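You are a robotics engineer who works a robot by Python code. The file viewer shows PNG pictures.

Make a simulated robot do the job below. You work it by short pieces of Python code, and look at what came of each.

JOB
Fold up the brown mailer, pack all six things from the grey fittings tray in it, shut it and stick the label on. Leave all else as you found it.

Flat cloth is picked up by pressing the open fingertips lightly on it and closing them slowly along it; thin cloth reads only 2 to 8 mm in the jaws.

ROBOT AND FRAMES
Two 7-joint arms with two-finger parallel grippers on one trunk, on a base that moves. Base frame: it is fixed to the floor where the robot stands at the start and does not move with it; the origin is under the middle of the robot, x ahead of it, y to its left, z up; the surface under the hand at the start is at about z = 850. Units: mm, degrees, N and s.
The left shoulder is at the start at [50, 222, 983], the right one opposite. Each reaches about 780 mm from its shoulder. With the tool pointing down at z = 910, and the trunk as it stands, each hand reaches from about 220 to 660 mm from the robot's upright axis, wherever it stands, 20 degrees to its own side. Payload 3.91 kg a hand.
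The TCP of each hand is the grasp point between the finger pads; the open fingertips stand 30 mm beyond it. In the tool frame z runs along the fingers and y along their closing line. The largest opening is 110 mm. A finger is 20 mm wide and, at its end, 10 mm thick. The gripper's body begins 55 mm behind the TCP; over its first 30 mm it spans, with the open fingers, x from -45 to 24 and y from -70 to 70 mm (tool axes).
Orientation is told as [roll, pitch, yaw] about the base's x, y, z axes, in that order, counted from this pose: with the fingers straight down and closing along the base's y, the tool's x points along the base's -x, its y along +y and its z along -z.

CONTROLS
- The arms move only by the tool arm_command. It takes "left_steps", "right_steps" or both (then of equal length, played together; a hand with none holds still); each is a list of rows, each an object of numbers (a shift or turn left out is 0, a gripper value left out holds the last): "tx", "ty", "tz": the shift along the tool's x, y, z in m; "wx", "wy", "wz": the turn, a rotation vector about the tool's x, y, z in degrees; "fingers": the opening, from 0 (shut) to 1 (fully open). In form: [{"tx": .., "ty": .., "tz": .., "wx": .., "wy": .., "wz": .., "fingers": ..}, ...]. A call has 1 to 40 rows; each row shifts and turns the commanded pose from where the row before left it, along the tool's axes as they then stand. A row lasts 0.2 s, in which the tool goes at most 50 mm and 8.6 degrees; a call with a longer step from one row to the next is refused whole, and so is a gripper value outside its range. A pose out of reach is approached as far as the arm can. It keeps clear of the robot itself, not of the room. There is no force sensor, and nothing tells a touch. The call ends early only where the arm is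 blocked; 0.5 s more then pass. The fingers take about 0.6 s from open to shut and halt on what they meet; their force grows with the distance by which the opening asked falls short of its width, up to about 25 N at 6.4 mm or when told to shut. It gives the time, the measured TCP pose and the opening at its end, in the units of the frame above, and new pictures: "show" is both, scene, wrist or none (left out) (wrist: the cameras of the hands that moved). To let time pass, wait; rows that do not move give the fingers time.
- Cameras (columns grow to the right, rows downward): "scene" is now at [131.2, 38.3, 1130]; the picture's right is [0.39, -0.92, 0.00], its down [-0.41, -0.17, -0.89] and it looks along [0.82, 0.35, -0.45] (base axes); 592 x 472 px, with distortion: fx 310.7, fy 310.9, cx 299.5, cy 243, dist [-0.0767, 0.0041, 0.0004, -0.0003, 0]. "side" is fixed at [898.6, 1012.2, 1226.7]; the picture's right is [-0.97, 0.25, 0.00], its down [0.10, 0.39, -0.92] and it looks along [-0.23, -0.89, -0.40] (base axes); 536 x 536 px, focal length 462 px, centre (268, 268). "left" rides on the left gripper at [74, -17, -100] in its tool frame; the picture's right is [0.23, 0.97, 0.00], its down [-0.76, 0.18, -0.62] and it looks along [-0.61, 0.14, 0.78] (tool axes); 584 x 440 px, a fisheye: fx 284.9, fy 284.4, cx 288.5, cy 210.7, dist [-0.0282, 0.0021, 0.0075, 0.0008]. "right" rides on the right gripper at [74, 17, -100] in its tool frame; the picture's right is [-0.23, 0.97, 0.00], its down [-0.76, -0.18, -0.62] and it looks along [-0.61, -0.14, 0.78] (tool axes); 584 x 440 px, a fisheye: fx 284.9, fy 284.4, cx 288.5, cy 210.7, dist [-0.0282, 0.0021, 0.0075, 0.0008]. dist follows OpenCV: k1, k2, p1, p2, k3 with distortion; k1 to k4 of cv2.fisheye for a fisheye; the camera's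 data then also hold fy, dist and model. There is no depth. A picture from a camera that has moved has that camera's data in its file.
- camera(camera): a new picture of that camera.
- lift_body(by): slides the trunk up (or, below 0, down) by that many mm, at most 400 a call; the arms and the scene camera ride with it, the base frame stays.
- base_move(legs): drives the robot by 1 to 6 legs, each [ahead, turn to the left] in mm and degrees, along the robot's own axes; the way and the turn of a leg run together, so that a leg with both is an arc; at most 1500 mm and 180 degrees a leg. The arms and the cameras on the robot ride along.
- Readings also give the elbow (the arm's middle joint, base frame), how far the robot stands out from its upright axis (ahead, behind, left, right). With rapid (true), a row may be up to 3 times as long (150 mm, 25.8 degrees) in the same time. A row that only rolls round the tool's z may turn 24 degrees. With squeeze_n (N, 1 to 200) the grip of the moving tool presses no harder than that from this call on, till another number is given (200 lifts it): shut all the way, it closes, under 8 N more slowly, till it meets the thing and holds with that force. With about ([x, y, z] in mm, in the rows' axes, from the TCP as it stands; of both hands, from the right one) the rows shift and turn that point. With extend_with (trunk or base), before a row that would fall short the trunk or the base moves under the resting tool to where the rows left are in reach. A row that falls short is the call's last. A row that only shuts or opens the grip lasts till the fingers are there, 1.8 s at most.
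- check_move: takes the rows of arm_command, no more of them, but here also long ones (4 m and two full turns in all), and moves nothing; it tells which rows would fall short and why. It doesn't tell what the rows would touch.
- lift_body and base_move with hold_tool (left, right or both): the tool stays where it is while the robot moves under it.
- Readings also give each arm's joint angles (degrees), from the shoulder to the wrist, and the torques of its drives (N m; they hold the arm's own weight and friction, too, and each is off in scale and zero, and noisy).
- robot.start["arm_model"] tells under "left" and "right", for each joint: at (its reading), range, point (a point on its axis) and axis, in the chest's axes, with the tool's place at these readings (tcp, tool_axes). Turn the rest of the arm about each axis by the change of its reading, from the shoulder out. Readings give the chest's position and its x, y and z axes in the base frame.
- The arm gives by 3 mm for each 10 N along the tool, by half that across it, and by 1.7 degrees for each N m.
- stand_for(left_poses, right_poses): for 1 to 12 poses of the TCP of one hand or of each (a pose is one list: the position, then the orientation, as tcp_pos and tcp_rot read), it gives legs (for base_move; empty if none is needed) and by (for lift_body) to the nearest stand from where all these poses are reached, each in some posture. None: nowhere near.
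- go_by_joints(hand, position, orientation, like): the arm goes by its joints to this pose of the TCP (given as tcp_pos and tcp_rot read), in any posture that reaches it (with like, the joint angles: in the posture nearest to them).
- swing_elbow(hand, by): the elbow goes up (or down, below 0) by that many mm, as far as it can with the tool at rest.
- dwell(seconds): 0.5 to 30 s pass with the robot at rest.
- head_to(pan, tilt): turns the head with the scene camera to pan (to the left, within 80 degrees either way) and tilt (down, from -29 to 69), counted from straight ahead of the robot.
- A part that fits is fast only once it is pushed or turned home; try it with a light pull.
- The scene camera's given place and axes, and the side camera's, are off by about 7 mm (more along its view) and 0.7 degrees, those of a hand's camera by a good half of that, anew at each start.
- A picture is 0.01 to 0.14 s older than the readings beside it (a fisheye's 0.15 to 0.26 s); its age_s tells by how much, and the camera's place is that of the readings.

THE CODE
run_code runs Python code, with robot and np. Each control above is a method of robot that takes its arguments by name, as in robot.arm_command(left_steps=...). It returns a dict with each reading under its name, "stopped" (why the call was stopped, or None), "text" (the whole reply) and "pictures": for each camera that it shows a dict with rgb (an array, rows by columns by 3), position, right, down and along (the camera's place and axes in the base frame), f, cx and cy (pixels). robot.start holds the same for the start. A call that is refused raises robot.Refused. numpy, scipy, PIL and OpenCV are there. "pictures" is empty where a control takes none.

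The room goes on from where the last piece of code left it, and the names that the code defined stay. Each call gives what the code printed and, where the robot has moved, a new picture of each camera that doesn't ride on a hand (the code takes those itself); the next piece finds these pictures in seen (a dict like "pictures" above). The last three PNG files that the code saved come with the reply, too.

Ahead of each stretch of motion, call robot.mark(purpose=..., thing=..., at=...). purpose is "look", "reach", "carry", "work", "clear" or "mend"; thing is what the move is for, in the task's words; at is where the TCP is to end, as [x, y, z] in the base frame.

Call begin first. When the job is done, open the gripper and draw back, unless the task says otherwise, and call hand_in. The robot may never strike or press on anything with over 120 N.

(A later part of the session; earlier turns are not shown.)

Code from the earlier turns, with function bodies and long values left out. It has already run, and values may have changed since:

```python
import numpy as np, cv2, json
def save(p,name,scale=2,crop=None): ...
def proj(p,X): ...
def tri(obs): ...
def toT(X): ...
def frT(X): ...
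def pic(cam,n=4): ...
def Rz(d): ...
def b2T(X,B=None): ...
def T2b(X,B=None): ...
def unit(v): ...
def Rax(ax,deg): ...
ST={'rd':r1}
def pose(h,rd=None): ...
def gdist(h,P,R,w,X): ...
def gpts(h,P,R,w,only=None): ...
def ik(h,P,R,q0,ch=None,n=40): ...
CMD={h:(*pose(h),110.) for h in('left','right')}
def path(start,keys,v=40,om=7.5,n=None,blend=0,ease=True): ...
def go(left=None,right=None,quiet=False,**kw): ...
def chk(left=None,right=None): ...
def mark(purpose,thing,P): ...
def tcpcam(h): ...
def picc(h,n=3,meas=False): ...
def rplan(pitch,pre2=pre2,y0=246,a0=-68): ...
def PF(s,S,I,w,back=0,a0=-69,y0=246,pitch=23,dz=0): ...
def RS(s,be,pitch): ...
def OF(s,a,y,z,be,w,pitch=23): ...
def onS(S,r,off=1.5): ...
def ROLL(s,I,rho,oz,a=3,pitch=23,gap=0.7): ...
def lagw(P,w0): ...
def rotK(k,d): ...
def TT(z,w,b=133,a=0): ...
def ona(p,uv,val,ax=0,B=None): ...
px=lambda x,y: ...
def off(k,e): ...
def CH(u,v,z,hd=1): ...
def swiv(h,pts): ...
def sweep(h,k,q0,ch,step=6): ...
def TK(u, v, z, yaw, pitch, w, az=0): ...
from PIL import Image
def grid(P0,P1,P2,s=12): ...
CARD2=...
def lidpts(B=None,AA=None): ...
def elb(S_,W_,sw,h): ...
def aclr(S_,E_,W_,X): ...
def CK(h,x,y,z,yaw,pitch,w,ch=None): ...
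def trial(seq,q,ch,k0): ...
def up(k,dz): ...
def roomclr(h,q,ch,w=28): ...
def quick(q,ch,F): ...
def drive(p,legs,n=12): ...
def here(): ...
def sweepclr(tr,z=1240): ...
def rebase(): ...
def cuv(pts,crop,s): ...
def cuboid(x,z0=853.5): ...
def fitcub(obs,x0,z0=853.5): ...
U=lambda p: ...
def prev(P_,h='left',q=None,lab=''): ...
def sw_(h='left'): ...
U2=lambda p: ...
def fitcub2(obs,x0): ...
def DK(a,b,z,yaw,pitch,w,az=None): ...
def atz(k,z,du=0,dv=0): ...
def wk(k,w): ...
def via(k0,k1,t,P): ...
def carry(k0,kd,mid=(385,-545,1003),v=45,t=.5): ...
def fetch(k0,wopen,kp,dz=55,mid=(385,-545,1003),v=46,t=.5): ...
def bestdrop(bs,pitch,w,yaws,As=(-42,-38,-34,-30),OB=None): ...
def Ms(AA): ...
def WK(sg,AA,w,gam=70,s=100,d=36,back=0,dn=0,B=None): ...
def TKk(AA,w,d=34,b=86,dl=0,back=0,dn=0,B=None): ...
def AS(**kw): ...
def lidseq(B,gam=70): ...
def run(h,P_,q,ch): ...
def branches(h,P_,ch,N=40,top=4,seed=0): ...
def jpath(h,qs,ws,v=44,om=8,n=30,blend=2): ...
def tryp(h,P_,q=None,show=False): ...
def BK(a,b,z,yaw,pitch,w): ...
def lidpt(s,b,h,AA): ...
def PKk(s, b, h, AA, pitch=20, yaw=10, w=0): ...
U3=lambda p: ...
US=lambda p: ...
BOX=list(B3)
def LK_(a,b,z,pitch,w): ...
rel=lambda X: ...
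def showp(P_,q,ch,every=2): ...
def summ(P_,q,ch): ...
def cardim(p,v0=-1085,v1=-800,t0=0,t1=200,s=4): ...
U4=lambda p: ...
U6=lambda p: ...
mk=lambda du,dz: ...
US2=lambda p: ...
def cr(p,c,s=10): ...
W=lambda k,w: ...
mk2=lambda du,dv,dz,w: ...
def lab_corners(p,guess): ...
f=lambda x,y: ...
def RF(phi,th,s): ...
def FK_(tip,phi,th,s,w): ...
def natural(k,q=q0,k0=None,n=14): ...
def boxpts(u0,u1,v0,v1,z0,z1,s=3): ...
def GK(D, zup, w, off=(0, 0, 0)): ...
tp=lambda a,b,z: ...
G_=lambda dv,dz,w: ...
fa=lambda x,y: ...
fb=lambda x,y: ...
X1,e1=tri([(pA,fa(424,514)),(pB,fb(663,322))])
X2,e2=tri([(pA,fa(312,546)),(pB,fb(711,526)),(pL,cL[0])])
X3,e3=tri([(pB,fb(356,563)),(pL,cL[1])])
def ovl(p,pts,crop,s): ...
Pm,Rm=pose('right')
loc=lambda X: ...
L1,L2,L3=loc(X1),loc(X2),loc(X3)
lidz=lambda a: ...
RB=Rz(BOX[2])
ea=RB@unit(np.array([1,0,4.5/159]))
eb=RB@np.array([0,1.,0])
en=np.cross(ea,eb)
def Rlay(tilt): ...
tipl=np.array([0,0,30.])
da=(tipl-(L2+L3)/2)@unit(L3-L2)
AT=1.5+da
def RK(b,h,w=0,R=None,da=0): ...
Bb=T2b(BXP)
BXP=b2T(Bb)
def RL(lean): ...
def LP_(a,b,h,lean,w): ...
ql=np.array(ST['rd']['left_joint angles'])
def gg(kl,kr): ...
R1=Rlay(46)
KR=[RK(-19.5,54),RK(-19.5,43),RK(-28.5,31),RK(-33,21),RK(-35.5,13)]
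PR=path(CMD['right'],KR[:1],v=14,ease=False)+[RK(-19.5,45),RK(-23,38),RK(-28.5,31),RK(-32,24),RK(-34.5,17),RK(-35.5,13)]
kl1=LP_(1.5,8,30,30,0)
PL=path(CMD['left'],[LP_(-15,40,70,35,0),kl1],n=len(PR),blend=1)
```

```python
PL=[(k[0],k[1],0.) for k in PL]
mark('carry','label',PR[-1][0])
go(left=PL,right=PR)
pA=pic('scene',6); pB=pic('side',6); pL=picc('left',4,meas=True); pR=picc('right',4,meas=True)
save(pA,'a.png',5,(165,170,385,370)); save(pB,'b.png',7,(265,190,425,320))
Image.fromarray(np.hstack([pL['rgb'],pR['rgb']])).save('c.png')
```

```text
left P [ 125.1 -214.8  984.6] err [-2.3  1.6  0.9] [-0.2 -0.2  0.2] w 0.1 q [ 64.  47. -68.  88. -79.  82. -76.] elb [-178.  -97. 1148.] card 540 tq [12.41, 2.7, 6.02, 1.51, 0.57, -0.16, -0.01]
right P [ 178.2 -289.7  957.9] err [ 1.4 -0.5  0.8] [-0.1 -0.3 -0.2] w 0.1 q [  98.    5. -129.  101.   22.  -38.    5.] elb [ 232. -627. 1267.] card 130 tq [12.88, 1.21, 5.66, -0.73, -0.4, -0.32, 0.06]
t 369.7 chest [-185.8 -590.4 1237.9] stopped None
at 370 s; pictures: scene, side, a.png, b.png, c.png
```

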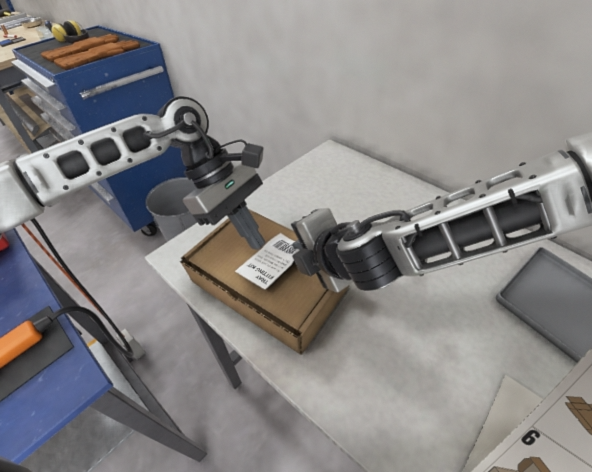

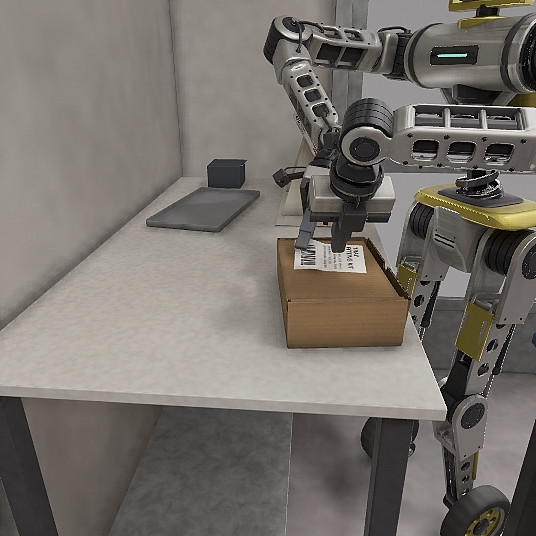

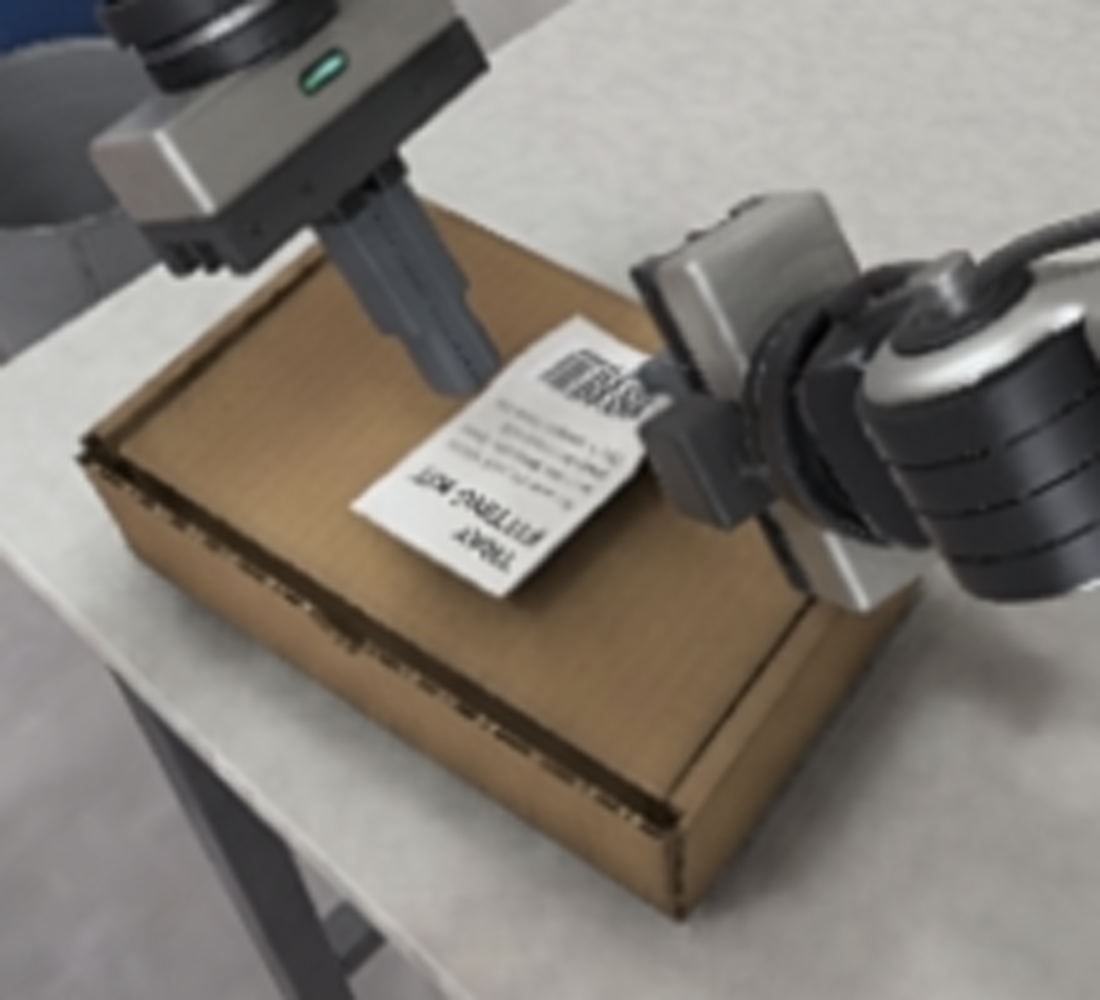

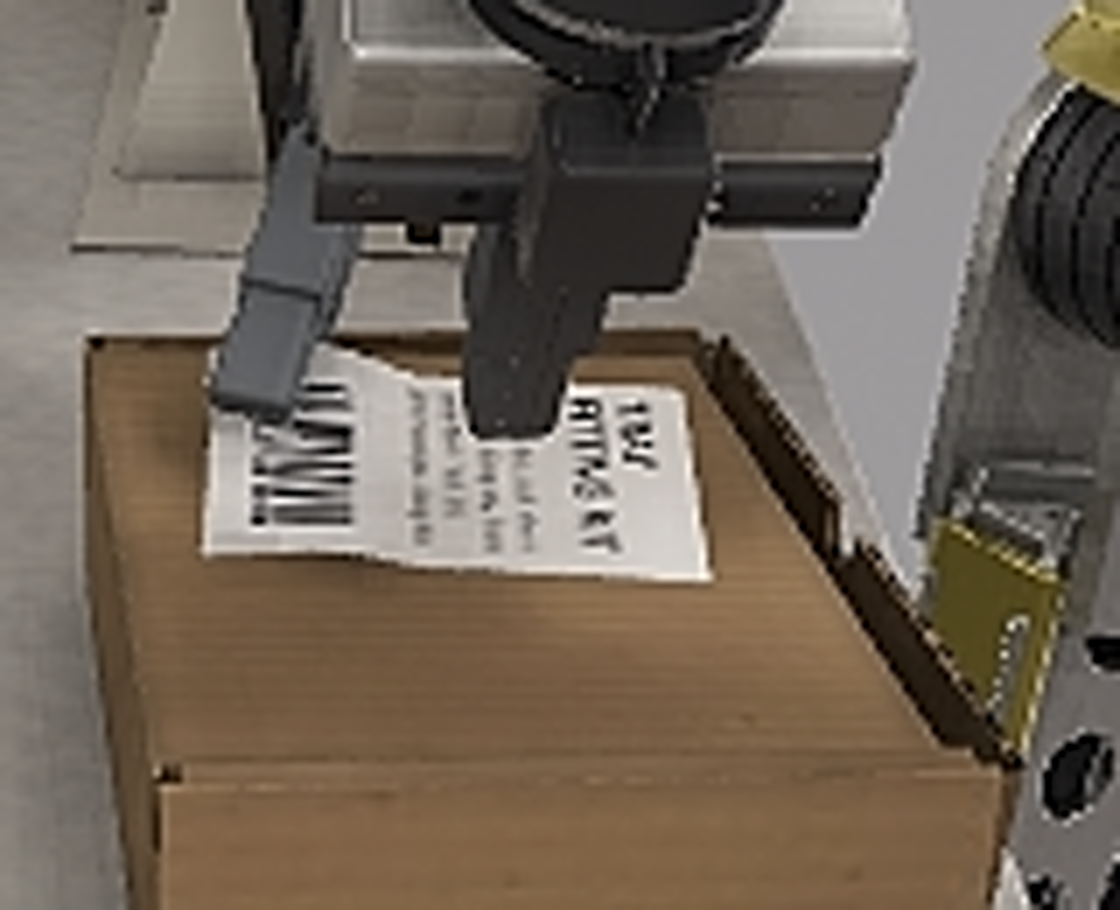

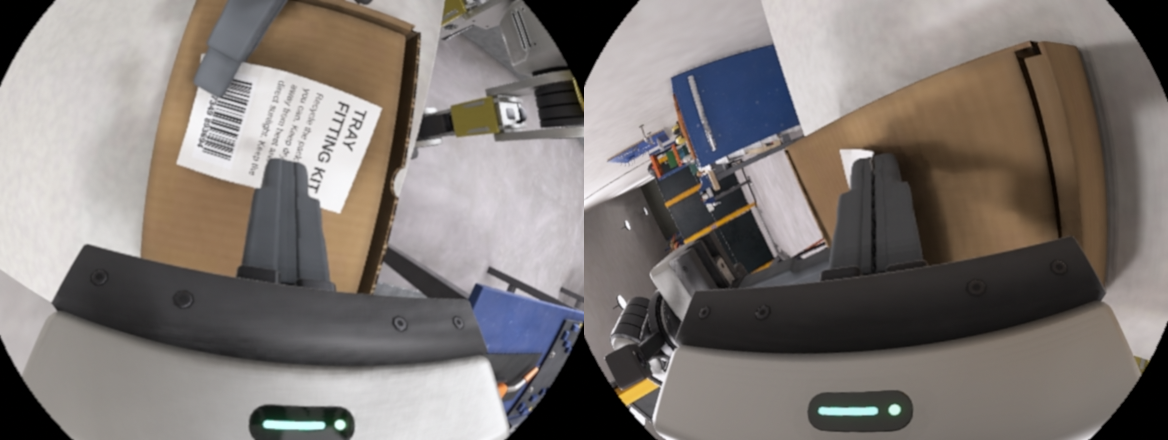

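```python
fa=lambda x,y:(x/5+165-.4,y/5+170-.4); fb=lambda x,y:(x/7+265-.43,y/7+190-.43)
cL=lab_corners(pL,[(381,107),(340,213),(177,164)]); print(cL)
obs=[[(pA,fa(501,600)),(pB,fb(683,389)),(pL,cL[0])],[(pA,fa(351,506)),(pB,fb(711,580)),(pL,cL[1])],[(pA,fa(579,315)),(pB,fb(203,554)),(pL,cL[2])]]
XX=[]
for o in obs:
    X,e=tri(o); XX.append(T2b(toT(X))); print(XX[-1].round(1),'h',round(XX[-1][2]-lidz(XX[-1][0]),1),e)
d=XX[2]-XX[1]; print(np.degrees(np.arctan2(d[1],d[0]))); d=XX[1]-XX[0]; print(np.degrees(np.arctan2(-d[0],d[1])))
def orthoB(p,a0,a1,b0,b1,h=0,s=4,grid=20):
    A,B=np.meshgrid(np.arange(a1,a0,-1/s),np.arange(b1,b0,-1/s),indexing='ij')
    uv=proj(p,frT(b2T(np.c_[A.ravel(),B.ravel(),lidz(A.ravel())+h]))).astype(np.float32)
    im=cv2.remap(p['rgb'],uv[:,0].reshape(A.shape),uv[:,1].reshape(A.shape),cv2.INTER_CUBIC)
    for a in range(int(np.ceil(a0/grid))*grid,int(a1),grid):
        cv2.putText(im,str(a),(2,int((a1-a)*s)+4),0,0.4,(255,0,0),1)
        for b in range(int(np.ceil(b0/grid))*grid,int(b1),grid): cv2.circle(im,(int((b1-b)*s),int((a1-a)*s)),1,(255,0,0),-1)
    for b in range(int(np.ceil(b0/grid))*grid,int(b1),grid): cv2.putText(im,str(b),(int((b1-b)*s)-10,12),0,0.4,(255,0,0),1)
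    return im
Image.fromarray(np.hstack([orthoB(p,-100,100,-100,70,s=3.5) for p in(pL,pA)])).save('a.png')
```

```text
[[381.8 107.9]
 [339.6 213.1]
 [176.  163.6]]
[-57.  -45.9  89.6] h 18.5 [array([ 0.9, -0.1]), array([-0.6,  0.1]), array([2.5, 2.5])]
[-48.2  28.   72.2] h 0.8 [array([1. , 0.1]), array([-0.5,  0.1]), array([2.2, 2.7])]
[65.7 15.7 76.1] h 1.6 [array([ 0.6, -0.1]), array([-0.6, -0.3]), array([2.3, 2.1])]
-6.165429611787071
-6.782848494777882
at 370 s; pictures: a.png
```

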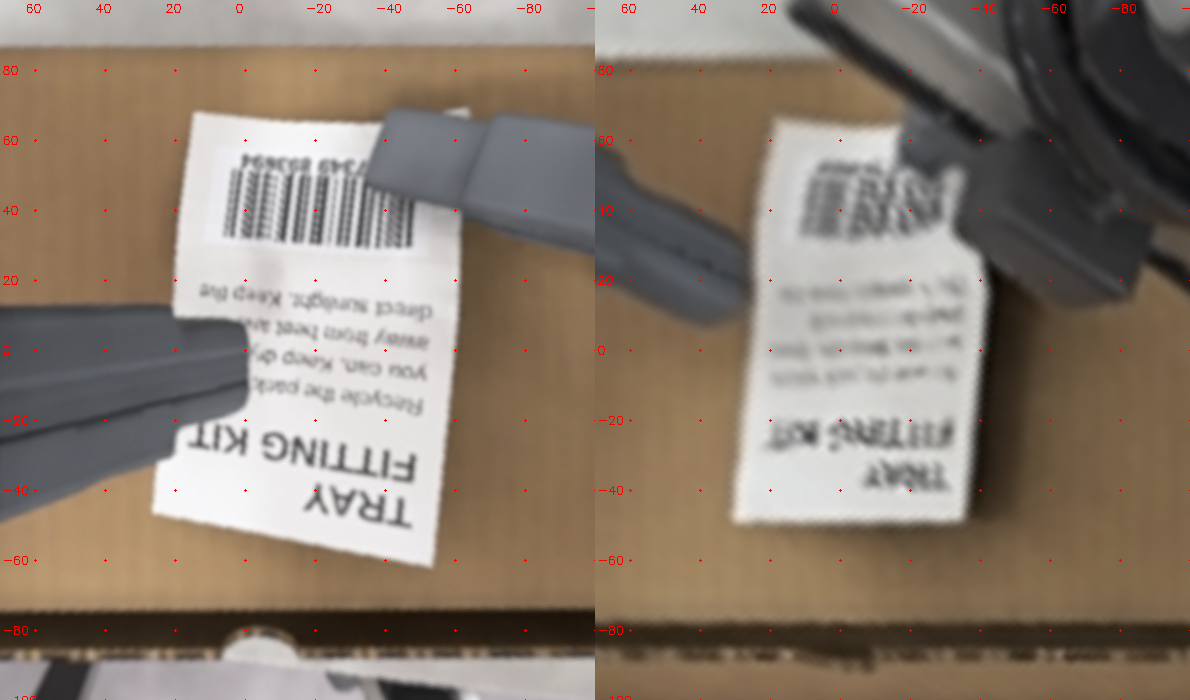

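```python
def yawk(k,deg,d=(0,0,0),w=None):
    tip=k[0]+k[1]@tipl; R=Rax(en,deg)@k[1]; return (tip+RB@np.array(d,float)-R@tipl,R,k[2] if w is None else float(w))
kr=CMD['right']; kr2=yawk(kr,5.5,(-3,0,0))
PR=[yawk(kr,2.7,(-1.5,0,0)),kr2]
PL=[LP_(2,5,22,30,0),LP_(2.5,2,13,30,0),LP_(3,-1,6,30,0),LP_(3,-1.5,1,30,0),LP_(3,-1.5,-2.5,30,0),LP_(3,-1.5,-2.5,30,0)]
print(gg(PL[-1],kr2),{n:round(float(x),1) for n,x in gdist('right',*kr2,BXP).items() if x<30})
mark('work','label',PL[-1][0])
go(left=PL,right=PR)
pA=pic('scene',6); pB=pic('side',6); pL=picc('left',4,meas=True)
Image.fromarray(np.hstack([orthoB(p,-100,100,-100,70,s=3.5) for p in(pL,pA)])).save('a.png'); save(pB,'b.png',7,(265,190,425,320))
```

```text
('cam', 27) {'tip+': 4.6, 'fin+': 20.0, 'tip-': 12.5, 'body': 10.3}
left P [ 129.9 -223.9  957.3] err [-1.1  1.6  6. ] [ 0.  -0.2 -0.1] w 0.1 q [ 61.  45. -69.  86. -81.  79. -78.] elb [-172. -102. 1134.] card 534 tq [9.69, 2.21, 3.35, 0.73, -0.57, -0.2, -0.03]
right P [ 177.6 -290.1  957.3] err [1.7 0.1 0.2] [-0.1 -0.2 -0.1] w 0.1 q [  98.    6. -130.  100.   20.  -32.    2.] elb [ 238. -627. 1272.] card 127 tq [12.93, 0.54, 5.56, -0.18, -0.31, 0.09, 0.02]
t 371.2 chest [-185.6 -590.5 1237.4] stopped None
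at 371 s; pictures: scene, side, a.png, b.png
```

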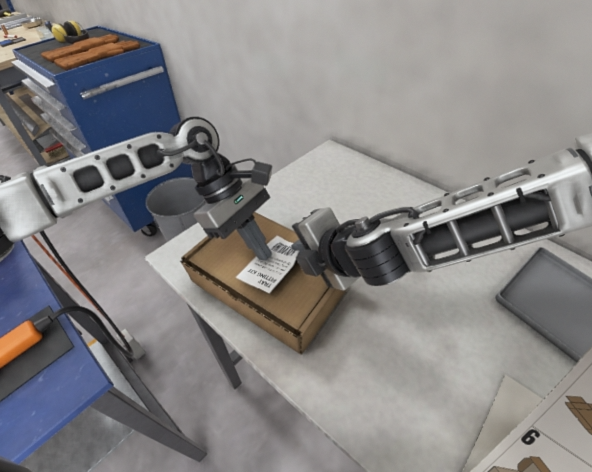

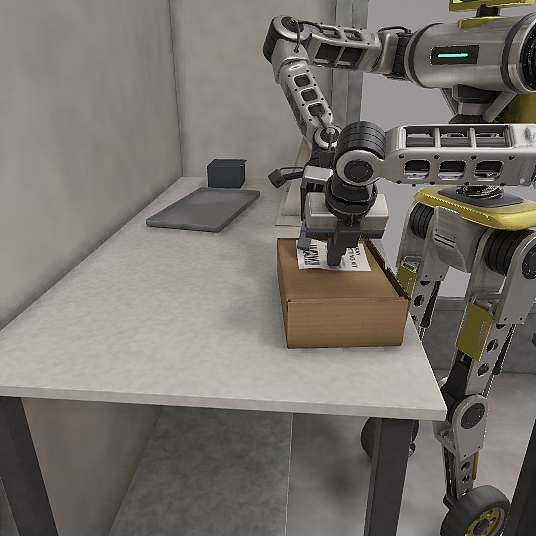

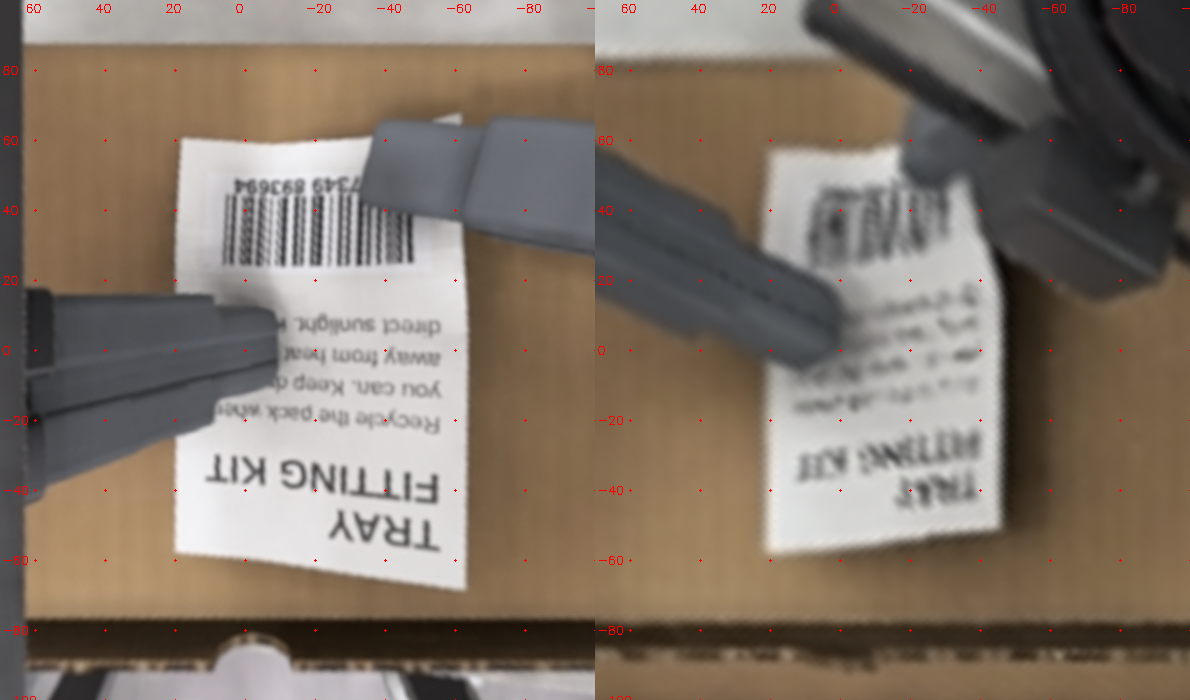

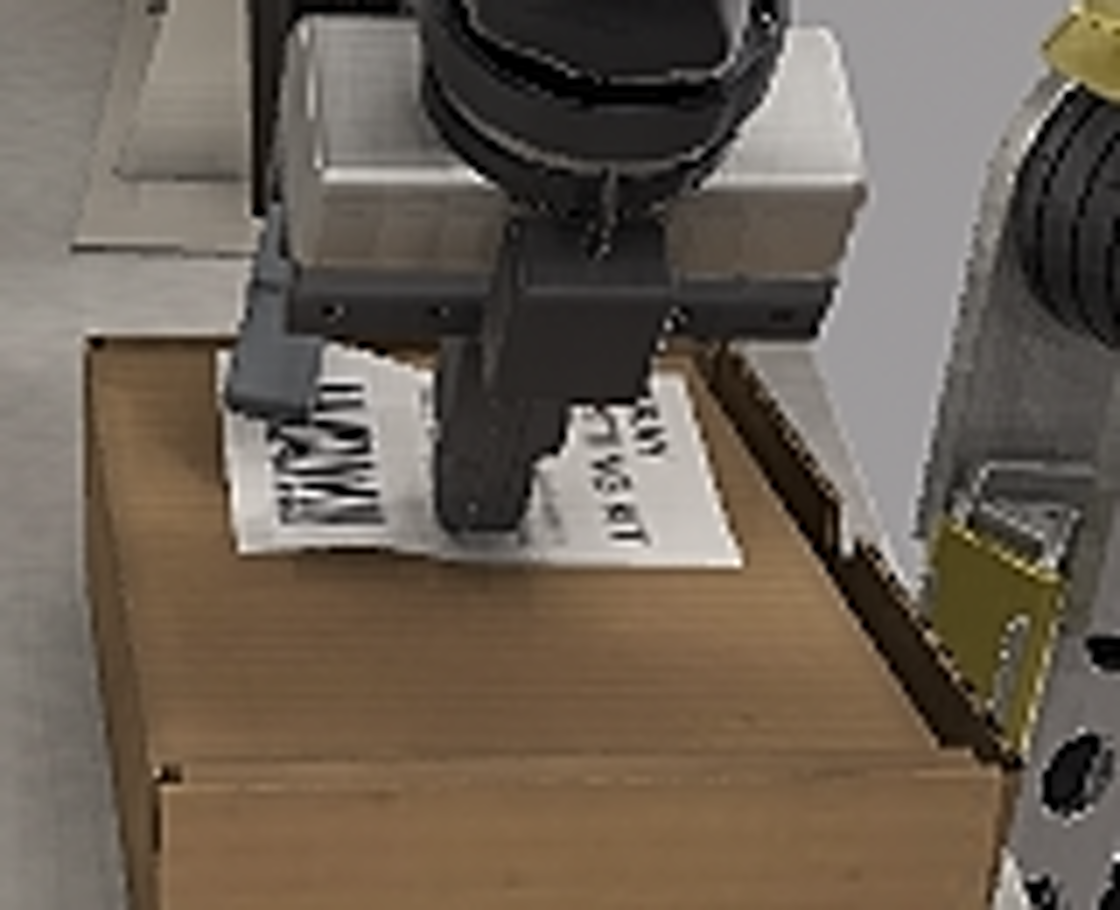

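```python
kr=CMD['right']; Rr=kr[1]; hb=-unit(Rr[:,2]*np.array([1,1,0])); Z=np.array([0,0,1.])
o=lambda dy,back,upp,w:(kr[0]-Rr[:,1]*dy+hb*back+Z*upp,Rr,float(w))
kend=FK_((285,-410,1050),62,48,-1,60)
P1=[o(3.5,0,0,0),o(6,0,0,12),o(6,6,2,12),o(6,18,5,12),o(6,34,12,12)]
P2=path(P1[-1],[o(6,55,50,12),(kend[0],kend[1],12.)],v=32,blend=1)
P2=[(k[0],k[1],12. if i<2 else 60.) for i,k in enumerate(P2)]
P2=[(k[0],k[1],min(k[2],12+24*max(0,i-1))) for i,k in enumerate(P2)]
PRr=P1+P2
q=np.array(ST['rd']['right_joint angles'])
for k in PRr:
    q,e,pts=ik('right',k[0],k[1],q); print(k[0].round(),k[2],q.round(),'arm',round(aclr(pts[1],pts[3],pts[5],CARD2)),'grip',round(min(gdist('right',*k,CARD2).values())),'box',round(min(gdist('right',*k,BXP).values()),1),gg(CMD['left'],k))
print(gg(LP_(1.5,-48,0,0,100),PRr[-1]),gg(LP_(1.5,-48,60,0,100),PRr[-1]))
```

```text
[ 176. -288.  960.] 0.0 [  97.    8. -128.  100.   22.  -33.   -1.] arm 86 grip 158 box 6.8 ('cam', 24)
[ 176. -286.  962.] 12.0 [  96.    9. -126.  100.   24.  -33.   -5.] arm 82 grip 159 box 4.6 ('cam', 21)
[ 175. -292.  964.] 12.0 [  95.   10. -125.  102.   24.  -35.   -7.] arm 75 grip 154 box 6.4 ('cam', 25)
[ 172. -304.  967.] 12.0 [  94.   13. -123.  105.   24.  -37.   -9.] arm 67 grip 142 box 9.5 ('cam', 30)
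[ 168. -319.  974.] 12.0 [  94.   16. -122.  109.   23.  -39.  -10.] arm 60 grip 128 box 16.6 ('cam', 35)
[ 166. -326.  986.] 12.0 [  95.   18. -121.  112.   25.  -40.  -11.] arm 62 grip 123 box 28.8 ('cam', 36)
[ 170. -340. 1007.] 12.0 [  98.   21. -120.  116.   29.  -41.  -13.] arm 69 grip 112 box 50.0 ('cam', 48)
[ 186. -356. 1022.] 36 [ 101.   25. -119.  118.   33.  -41.  -15.] arm 72 grip 99 box 53.7 ('cam', 65)
[ 205. -373. 1034.] 60.0 [ 103.   29. -119.  119.   38.  -42.  -17.] arm 75 grip 90 box 60.3 ('cam', 72)
[ 225. -388. 1045.] 60.0 [ 105.   33. -119.  120.   43.  -42.  -19.] arm 77 grip 86 box 77.7 ('cam', 91)
[ 245. -404. 1056.] 60.0 [ 107.   37. -118.  120.   49.  -42.  -22.] arm 82 grip 86 box 96.6 ('cam', 115)
[ 266. -420. 1067.] 60.0 [ 108.   40. -118.  119.   54.  -43.  -26.] arm 87 grip 88 box 117.0 ('cam', 142)
[ 276. -428. 1072.] 60.0 [ 109.   42. -117.  119.   57.  -44.  -28.] arm 90 grip 90 box 128.0 ('cam', 156)
('cam', 60) ('cam', 49)
at 371 s; pictures: none, as the robot has not moved
```

```python
mark('clear','label',PRr[-1][0])
go(right=PRr)
pA=pic('scene',6); pB=pic('side',6); pL=picc('left',4,meas=True)
Image.fromarray(np.hstack([orthoB(p,-100,100,-100,70,h=3,s=3.5) for p in(pL,pA)])).save('a.png'); save(pB,'b.png',7,(265,190,425,320))
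```

```text
left P [ 130.1 -222.4  954.9] err [-0.9  3.   3.6] [-0.  -0.1  0.2] w 0.1 q [ 61.  44. -70.  86. -81.  79. -78.] elb [-173. -104. 1138.] card 533 tq [10.62, 2.53, 4.25, 1.49, 0.05, -0.15, -0.02]
right P [ 276.8 -427.8 1073.2] err [ 1.2 -0.1  0.9] [ 0.1 -0.2  0.1] w 59.7 q [ 116.   38. -127.  118.   56.  -37.  -22.] elb [ 246. -795. 1338.] card 135 tq [11.88, -0.71, 5.9, -1.15, -0.43, 0.0, 0.12]
t 374.2 chest [-186.2 -590.6 1240.7] stopped None
at 374 s; pictures: scene, side, a.png, b.png
```

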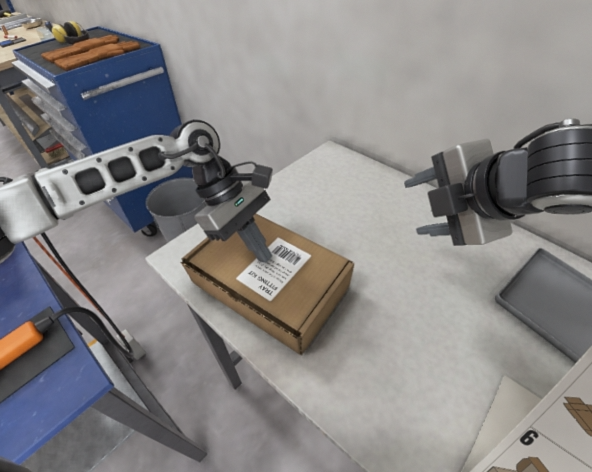

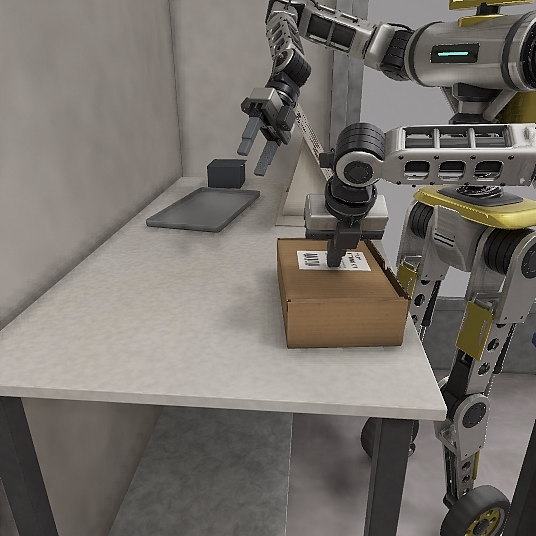

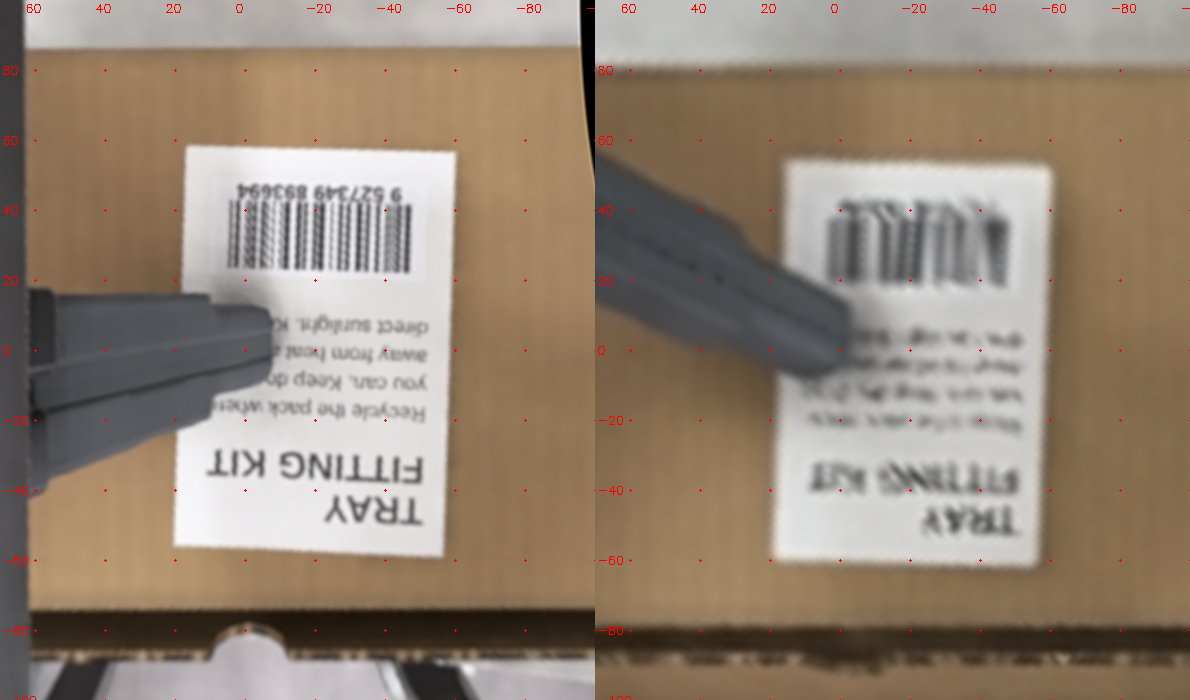

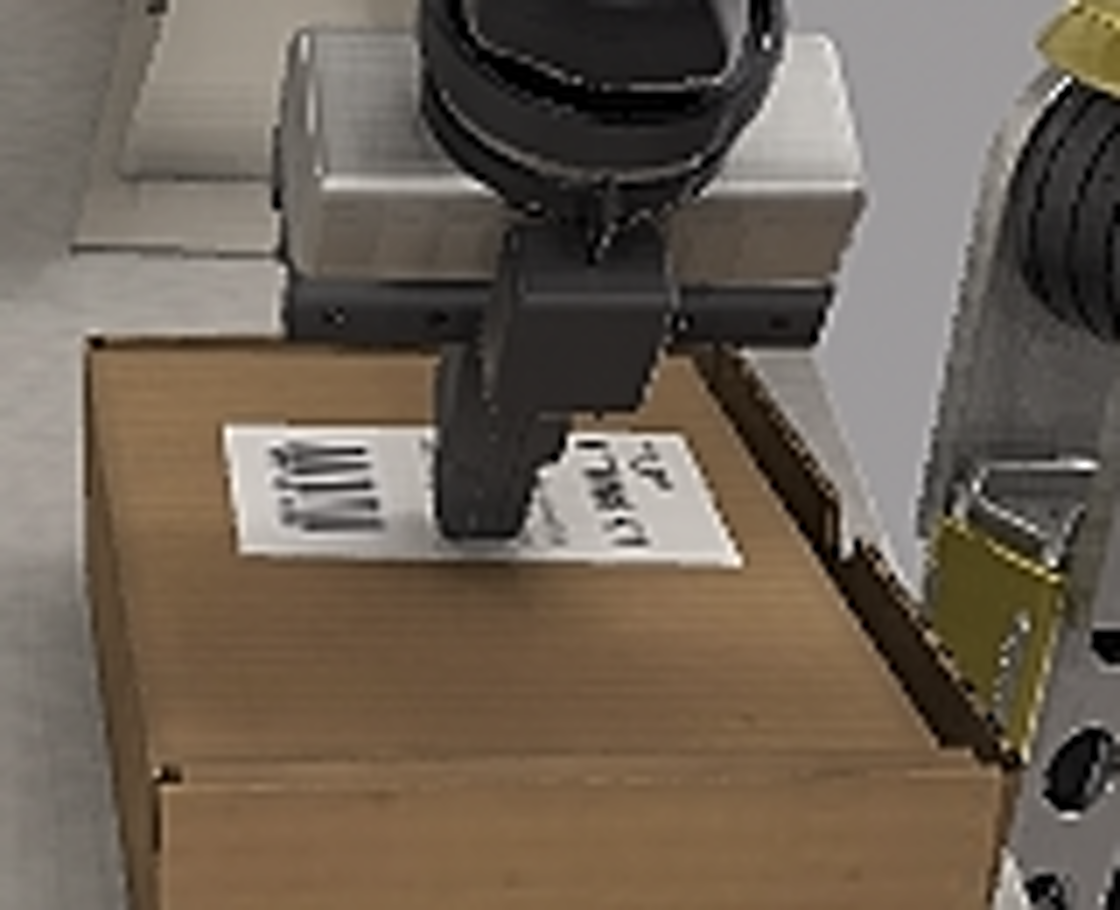

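```python
AC=0.5; HP=-3.5
def band(b,h=HP): return [LP_(AC,b,2,0,0),LP_(AC,b,h,0,0),LP_(AC,b,h,0,0)]+[LP_(AC,b,h,0,w) for w in(24,48,72,97)]
PL=[LP_(3,0,7,26,0),LP_(2,3,11,18,0),LP_(1,6,11,10,0),LP_(AC,7.5,8,3,0)]+band(7.5)
prev(PL,'left'); print([gg(k,CMD['right']) for k in PL[::3]])
mark('work','label',PL[-1][0])
go(left=PL)
pA=pic('scene',6); pB=pic('side',6); pL=picc('left',4,meas=True)
Image.fromarray(np.hstack([orthoB(p,-100,100,-100,70,h=2,s=3.5) for p in(pL,pA)])).save('a.png'); save(pB,'b.png',7,(265,190,425,320))
```

```text
rows 11 e 0.0 arm-card 382 arm-lid 57 grip-card 315 grip-lid 20 grip-walls 24 marg 30 sw -6 [  72.   39.  -86.   98. -105.   84.  -53.]
[('cam', 147), ('cam', 106), ('cam', 105), ('cam', 105)]
left P [ 131.4 -229.3  955.1] err [2.  2.4 5.9] [ 0.2 -0.6  0.3] w 96.4 q [  69.   39.  -81.   98. -108.   87.  -54.] elb [-139. -108. 1158.] card 436 tq [8.74, 1.8, 2.5, 1.13, 0.55, 0.46, -0.05]
right P [ 277.1 -428.3 1073.2] err [ 1.5 -0.6  0.9] [ 0.1 -0.2  0.1] w 59.7 q [ 116.   38. -127.  119.   56.  -37.  -21.] elb [ 247. -797. 1339.] card 135 tq [11.6, -0.07, 5.93, -1.18, -0.31, 0.07, 0.1]
t 377.3 chest [-185.7 -590.8 1240.7] stopped None
at 377 s; pictures: scene, side, a.png, b.png
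```

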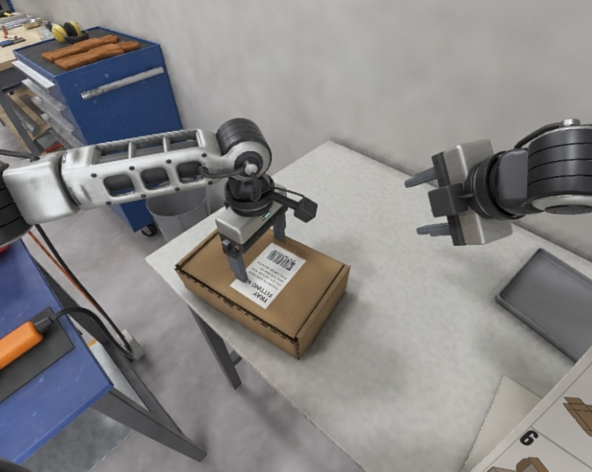

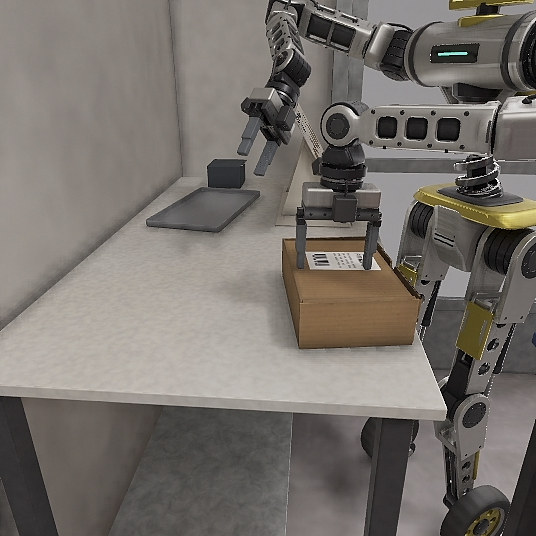

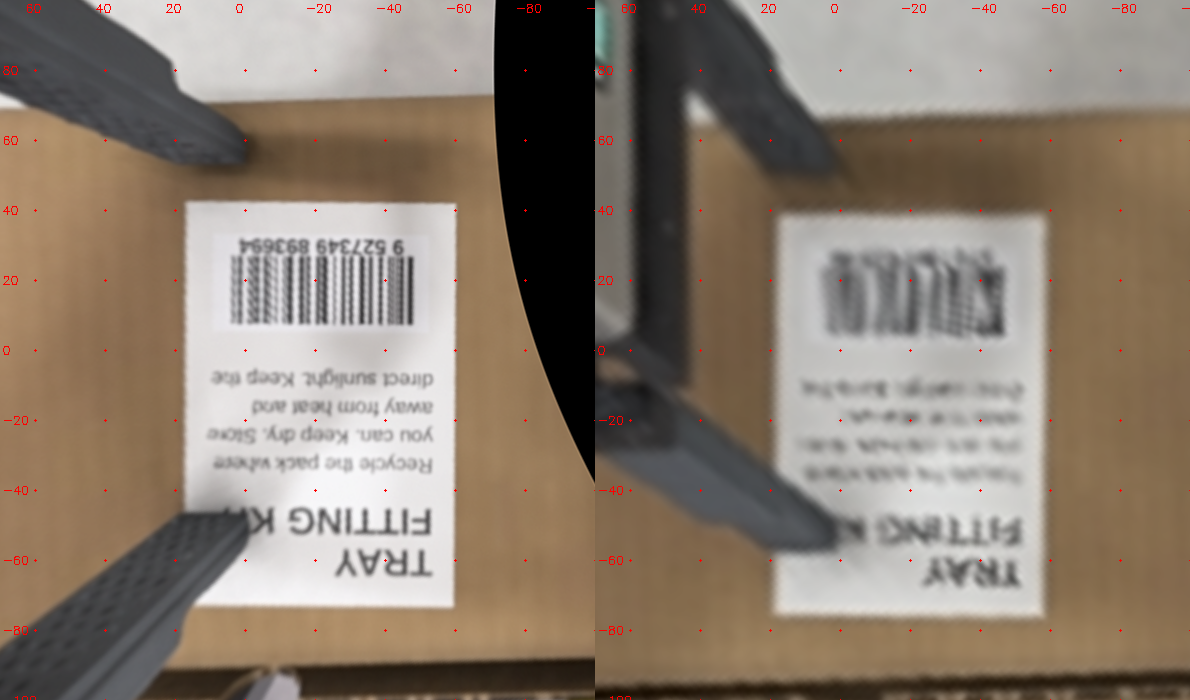

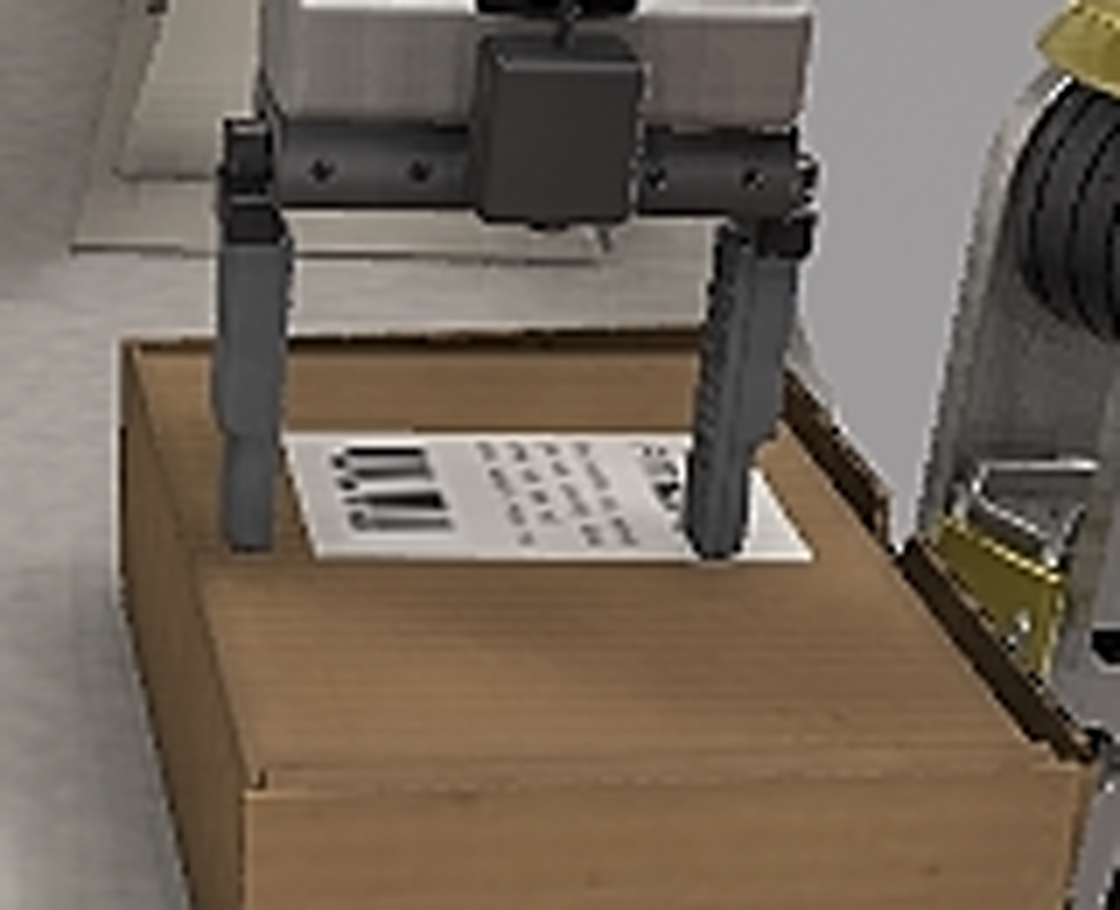

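```python
Rd=Rax(eb,0.5)@RL(0)
print('slope',np.degrees(np.arcsin(-Rd[2,1])))
def DK(b,h,w,a=-14): return (b2T((a,b,lidz(a)+0.4+h))-Rd@tipl,Rd,float(w))
HP=-4.5
def dab(b,w,b0,w0,a0=-14): return [DK(b0,9,w0,a0),DK((b+b0)/2,11,w0,(a0-14)/2),DK(b,7,w),DK(b,0,w),DK(b,HP,w),DK(b,HP,w)]
PL=dab(6.5,92,7.5,97,AC)+dab(-22,92,6.5,92)+dab(-51,92,-22,92)
prev(PL,'left'); print(gg(PL[-1],CMD['right']))
mark('work','label',PL[-1][0])
go(left=PL)
pA=pic('scene',6); pB=pic('side',6); pL=picc('left',4,meas=True)
Image.fromarray(np.hstack([orthoB(p,-110,90,-100,70,h=2,s=3.5) for p in(pL,pA)])).save('a.png'); save(pB,'b.png',7,(265,190,425,320))
```

```text
slope 1.121145913653411
 rows 18 e 0.0 arm-card 325 arm-lid 65 grip-card 256 grip-lid 26 grip-walls 9 marg 27 sw -5 [  74.   34.  -89.  104. -106.   84.  -42.]
('cam', 66)
left P [ 121.8 -290.   954.7] err [-0.8  1.6  6.5] [ 0.3 -0.4  0.3] w 91.8 q [  70.   34.  -84.  105. -108.   88.  -42.] elb [-116. -124. 1154.] card 376 tq [9.13, 0.76, 3.19, 0.57, -0.32, -0.23, -0.04]
right P [ 275.6 -429.5 1073.7] err [ 0.  -1.8  1.4] [ 0.2 -0.3  0.1] w 59.7 q [ 117.   38. -127.  119.   56.  -37.  -22.] elb [ 247. -802. 1339.] card 135 tq [11.09, 0.01, 5.84, -1.16, -0.41, 0.07, 0.12]
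t 381.0 chest [-186.1 -591.  1238.5] stopped None
at 381 s; pictures: scene, side, a.png, b.png
```

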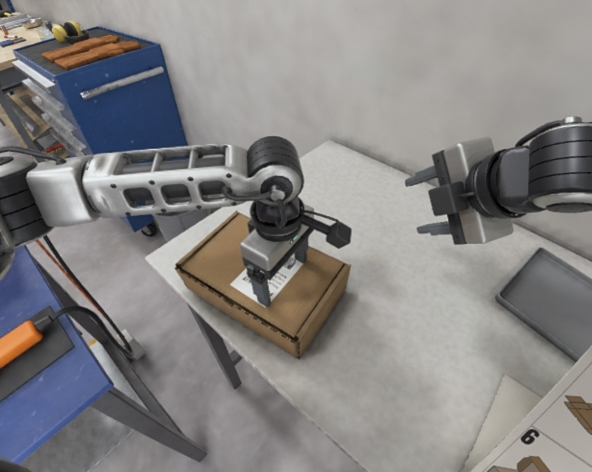

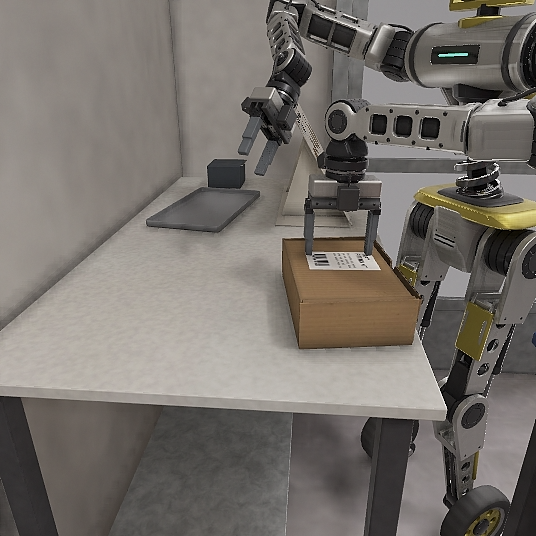

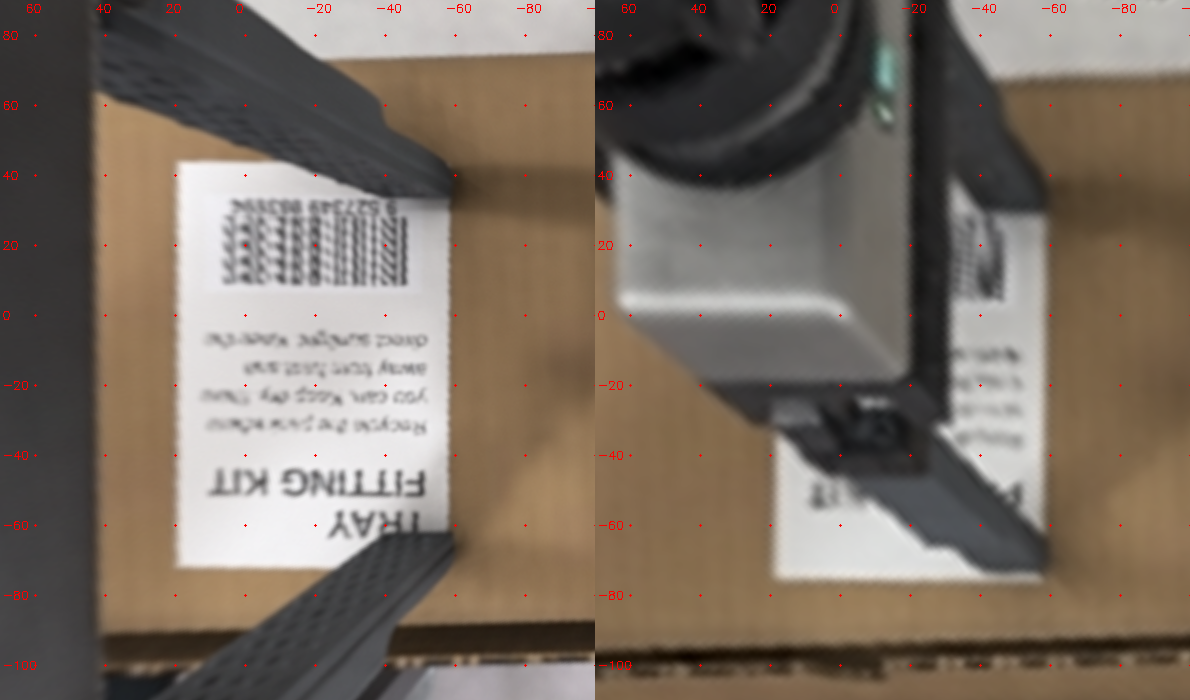

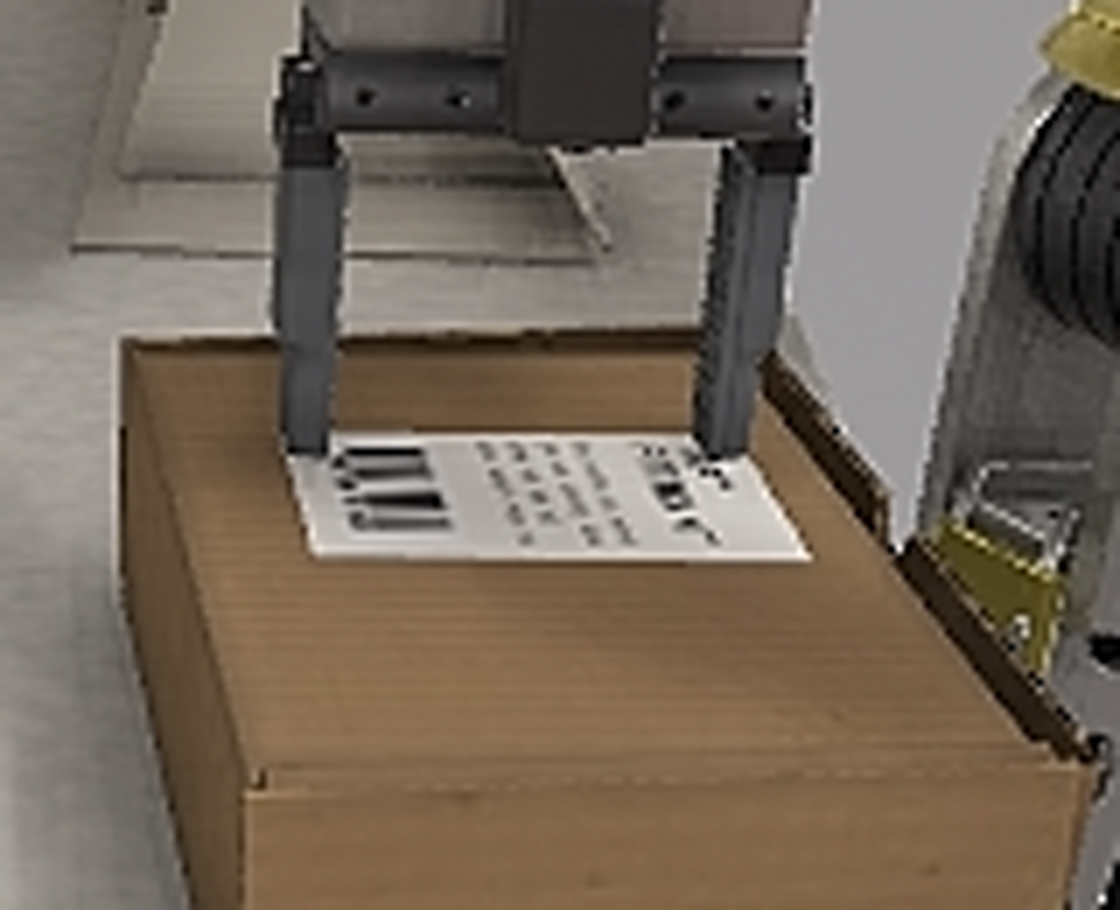

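```python
PL=dab(-50,46,-51,92)+dab(-48,0,-50,46)+dab(-21,46,-48,0)+dab(-21,0,-21,46)
prev(PL,'left')
mark('work','label',PL[-1][0])
go(left=PL)
pA=pic('scene',6); pB=pic('side',6); pL=picc('left',4,meas=True)
Image.fromarray(np.hstack([orthoB(p,-120,90,-160,150,h=2,s=2.5) for p in(pL,pA)])).save('a.png'); save(pB,'b.png',6,(265,190,445,360))
```

```text
rows 24 e 0.0 arm-card 326 arm-lid 80 grip-card 257 grip-lid 41 grip-walls 12 marg 26 sw -2 [  76.   38.  -91.  103. -104.   82.  -46.]
left P [ 118.8 -260.3  954.4] err [0.  1.5 6.2] [ 0.3 -0.5  0.3] w 0.1 q [  70.   38.  -83.  104. -108.   88.  -47.] elb [-134. -112. 1156.] card 407 tq [8.38, 1.22, 2.87, 1.02, -0.04, -0.18, -0.04]
right P [ 275.7 -429.4 1073.6] err [ 0.2 -1.7  1.3] [ 0.1 -0.2  0.1] w 59.7 q [ 117.   38. -127.  119.   56.  -37.  -22.] elb [ 247. -802. 1339.] card 135 tq [10.96, -0.24, 5.97, -1.25, -0.4, 0.06, 0.12]
t 385.9 chest [-185.8 -590.9 1238.5] stopped None
at 386 s; pictures: scene, side, a.png, b.png
```

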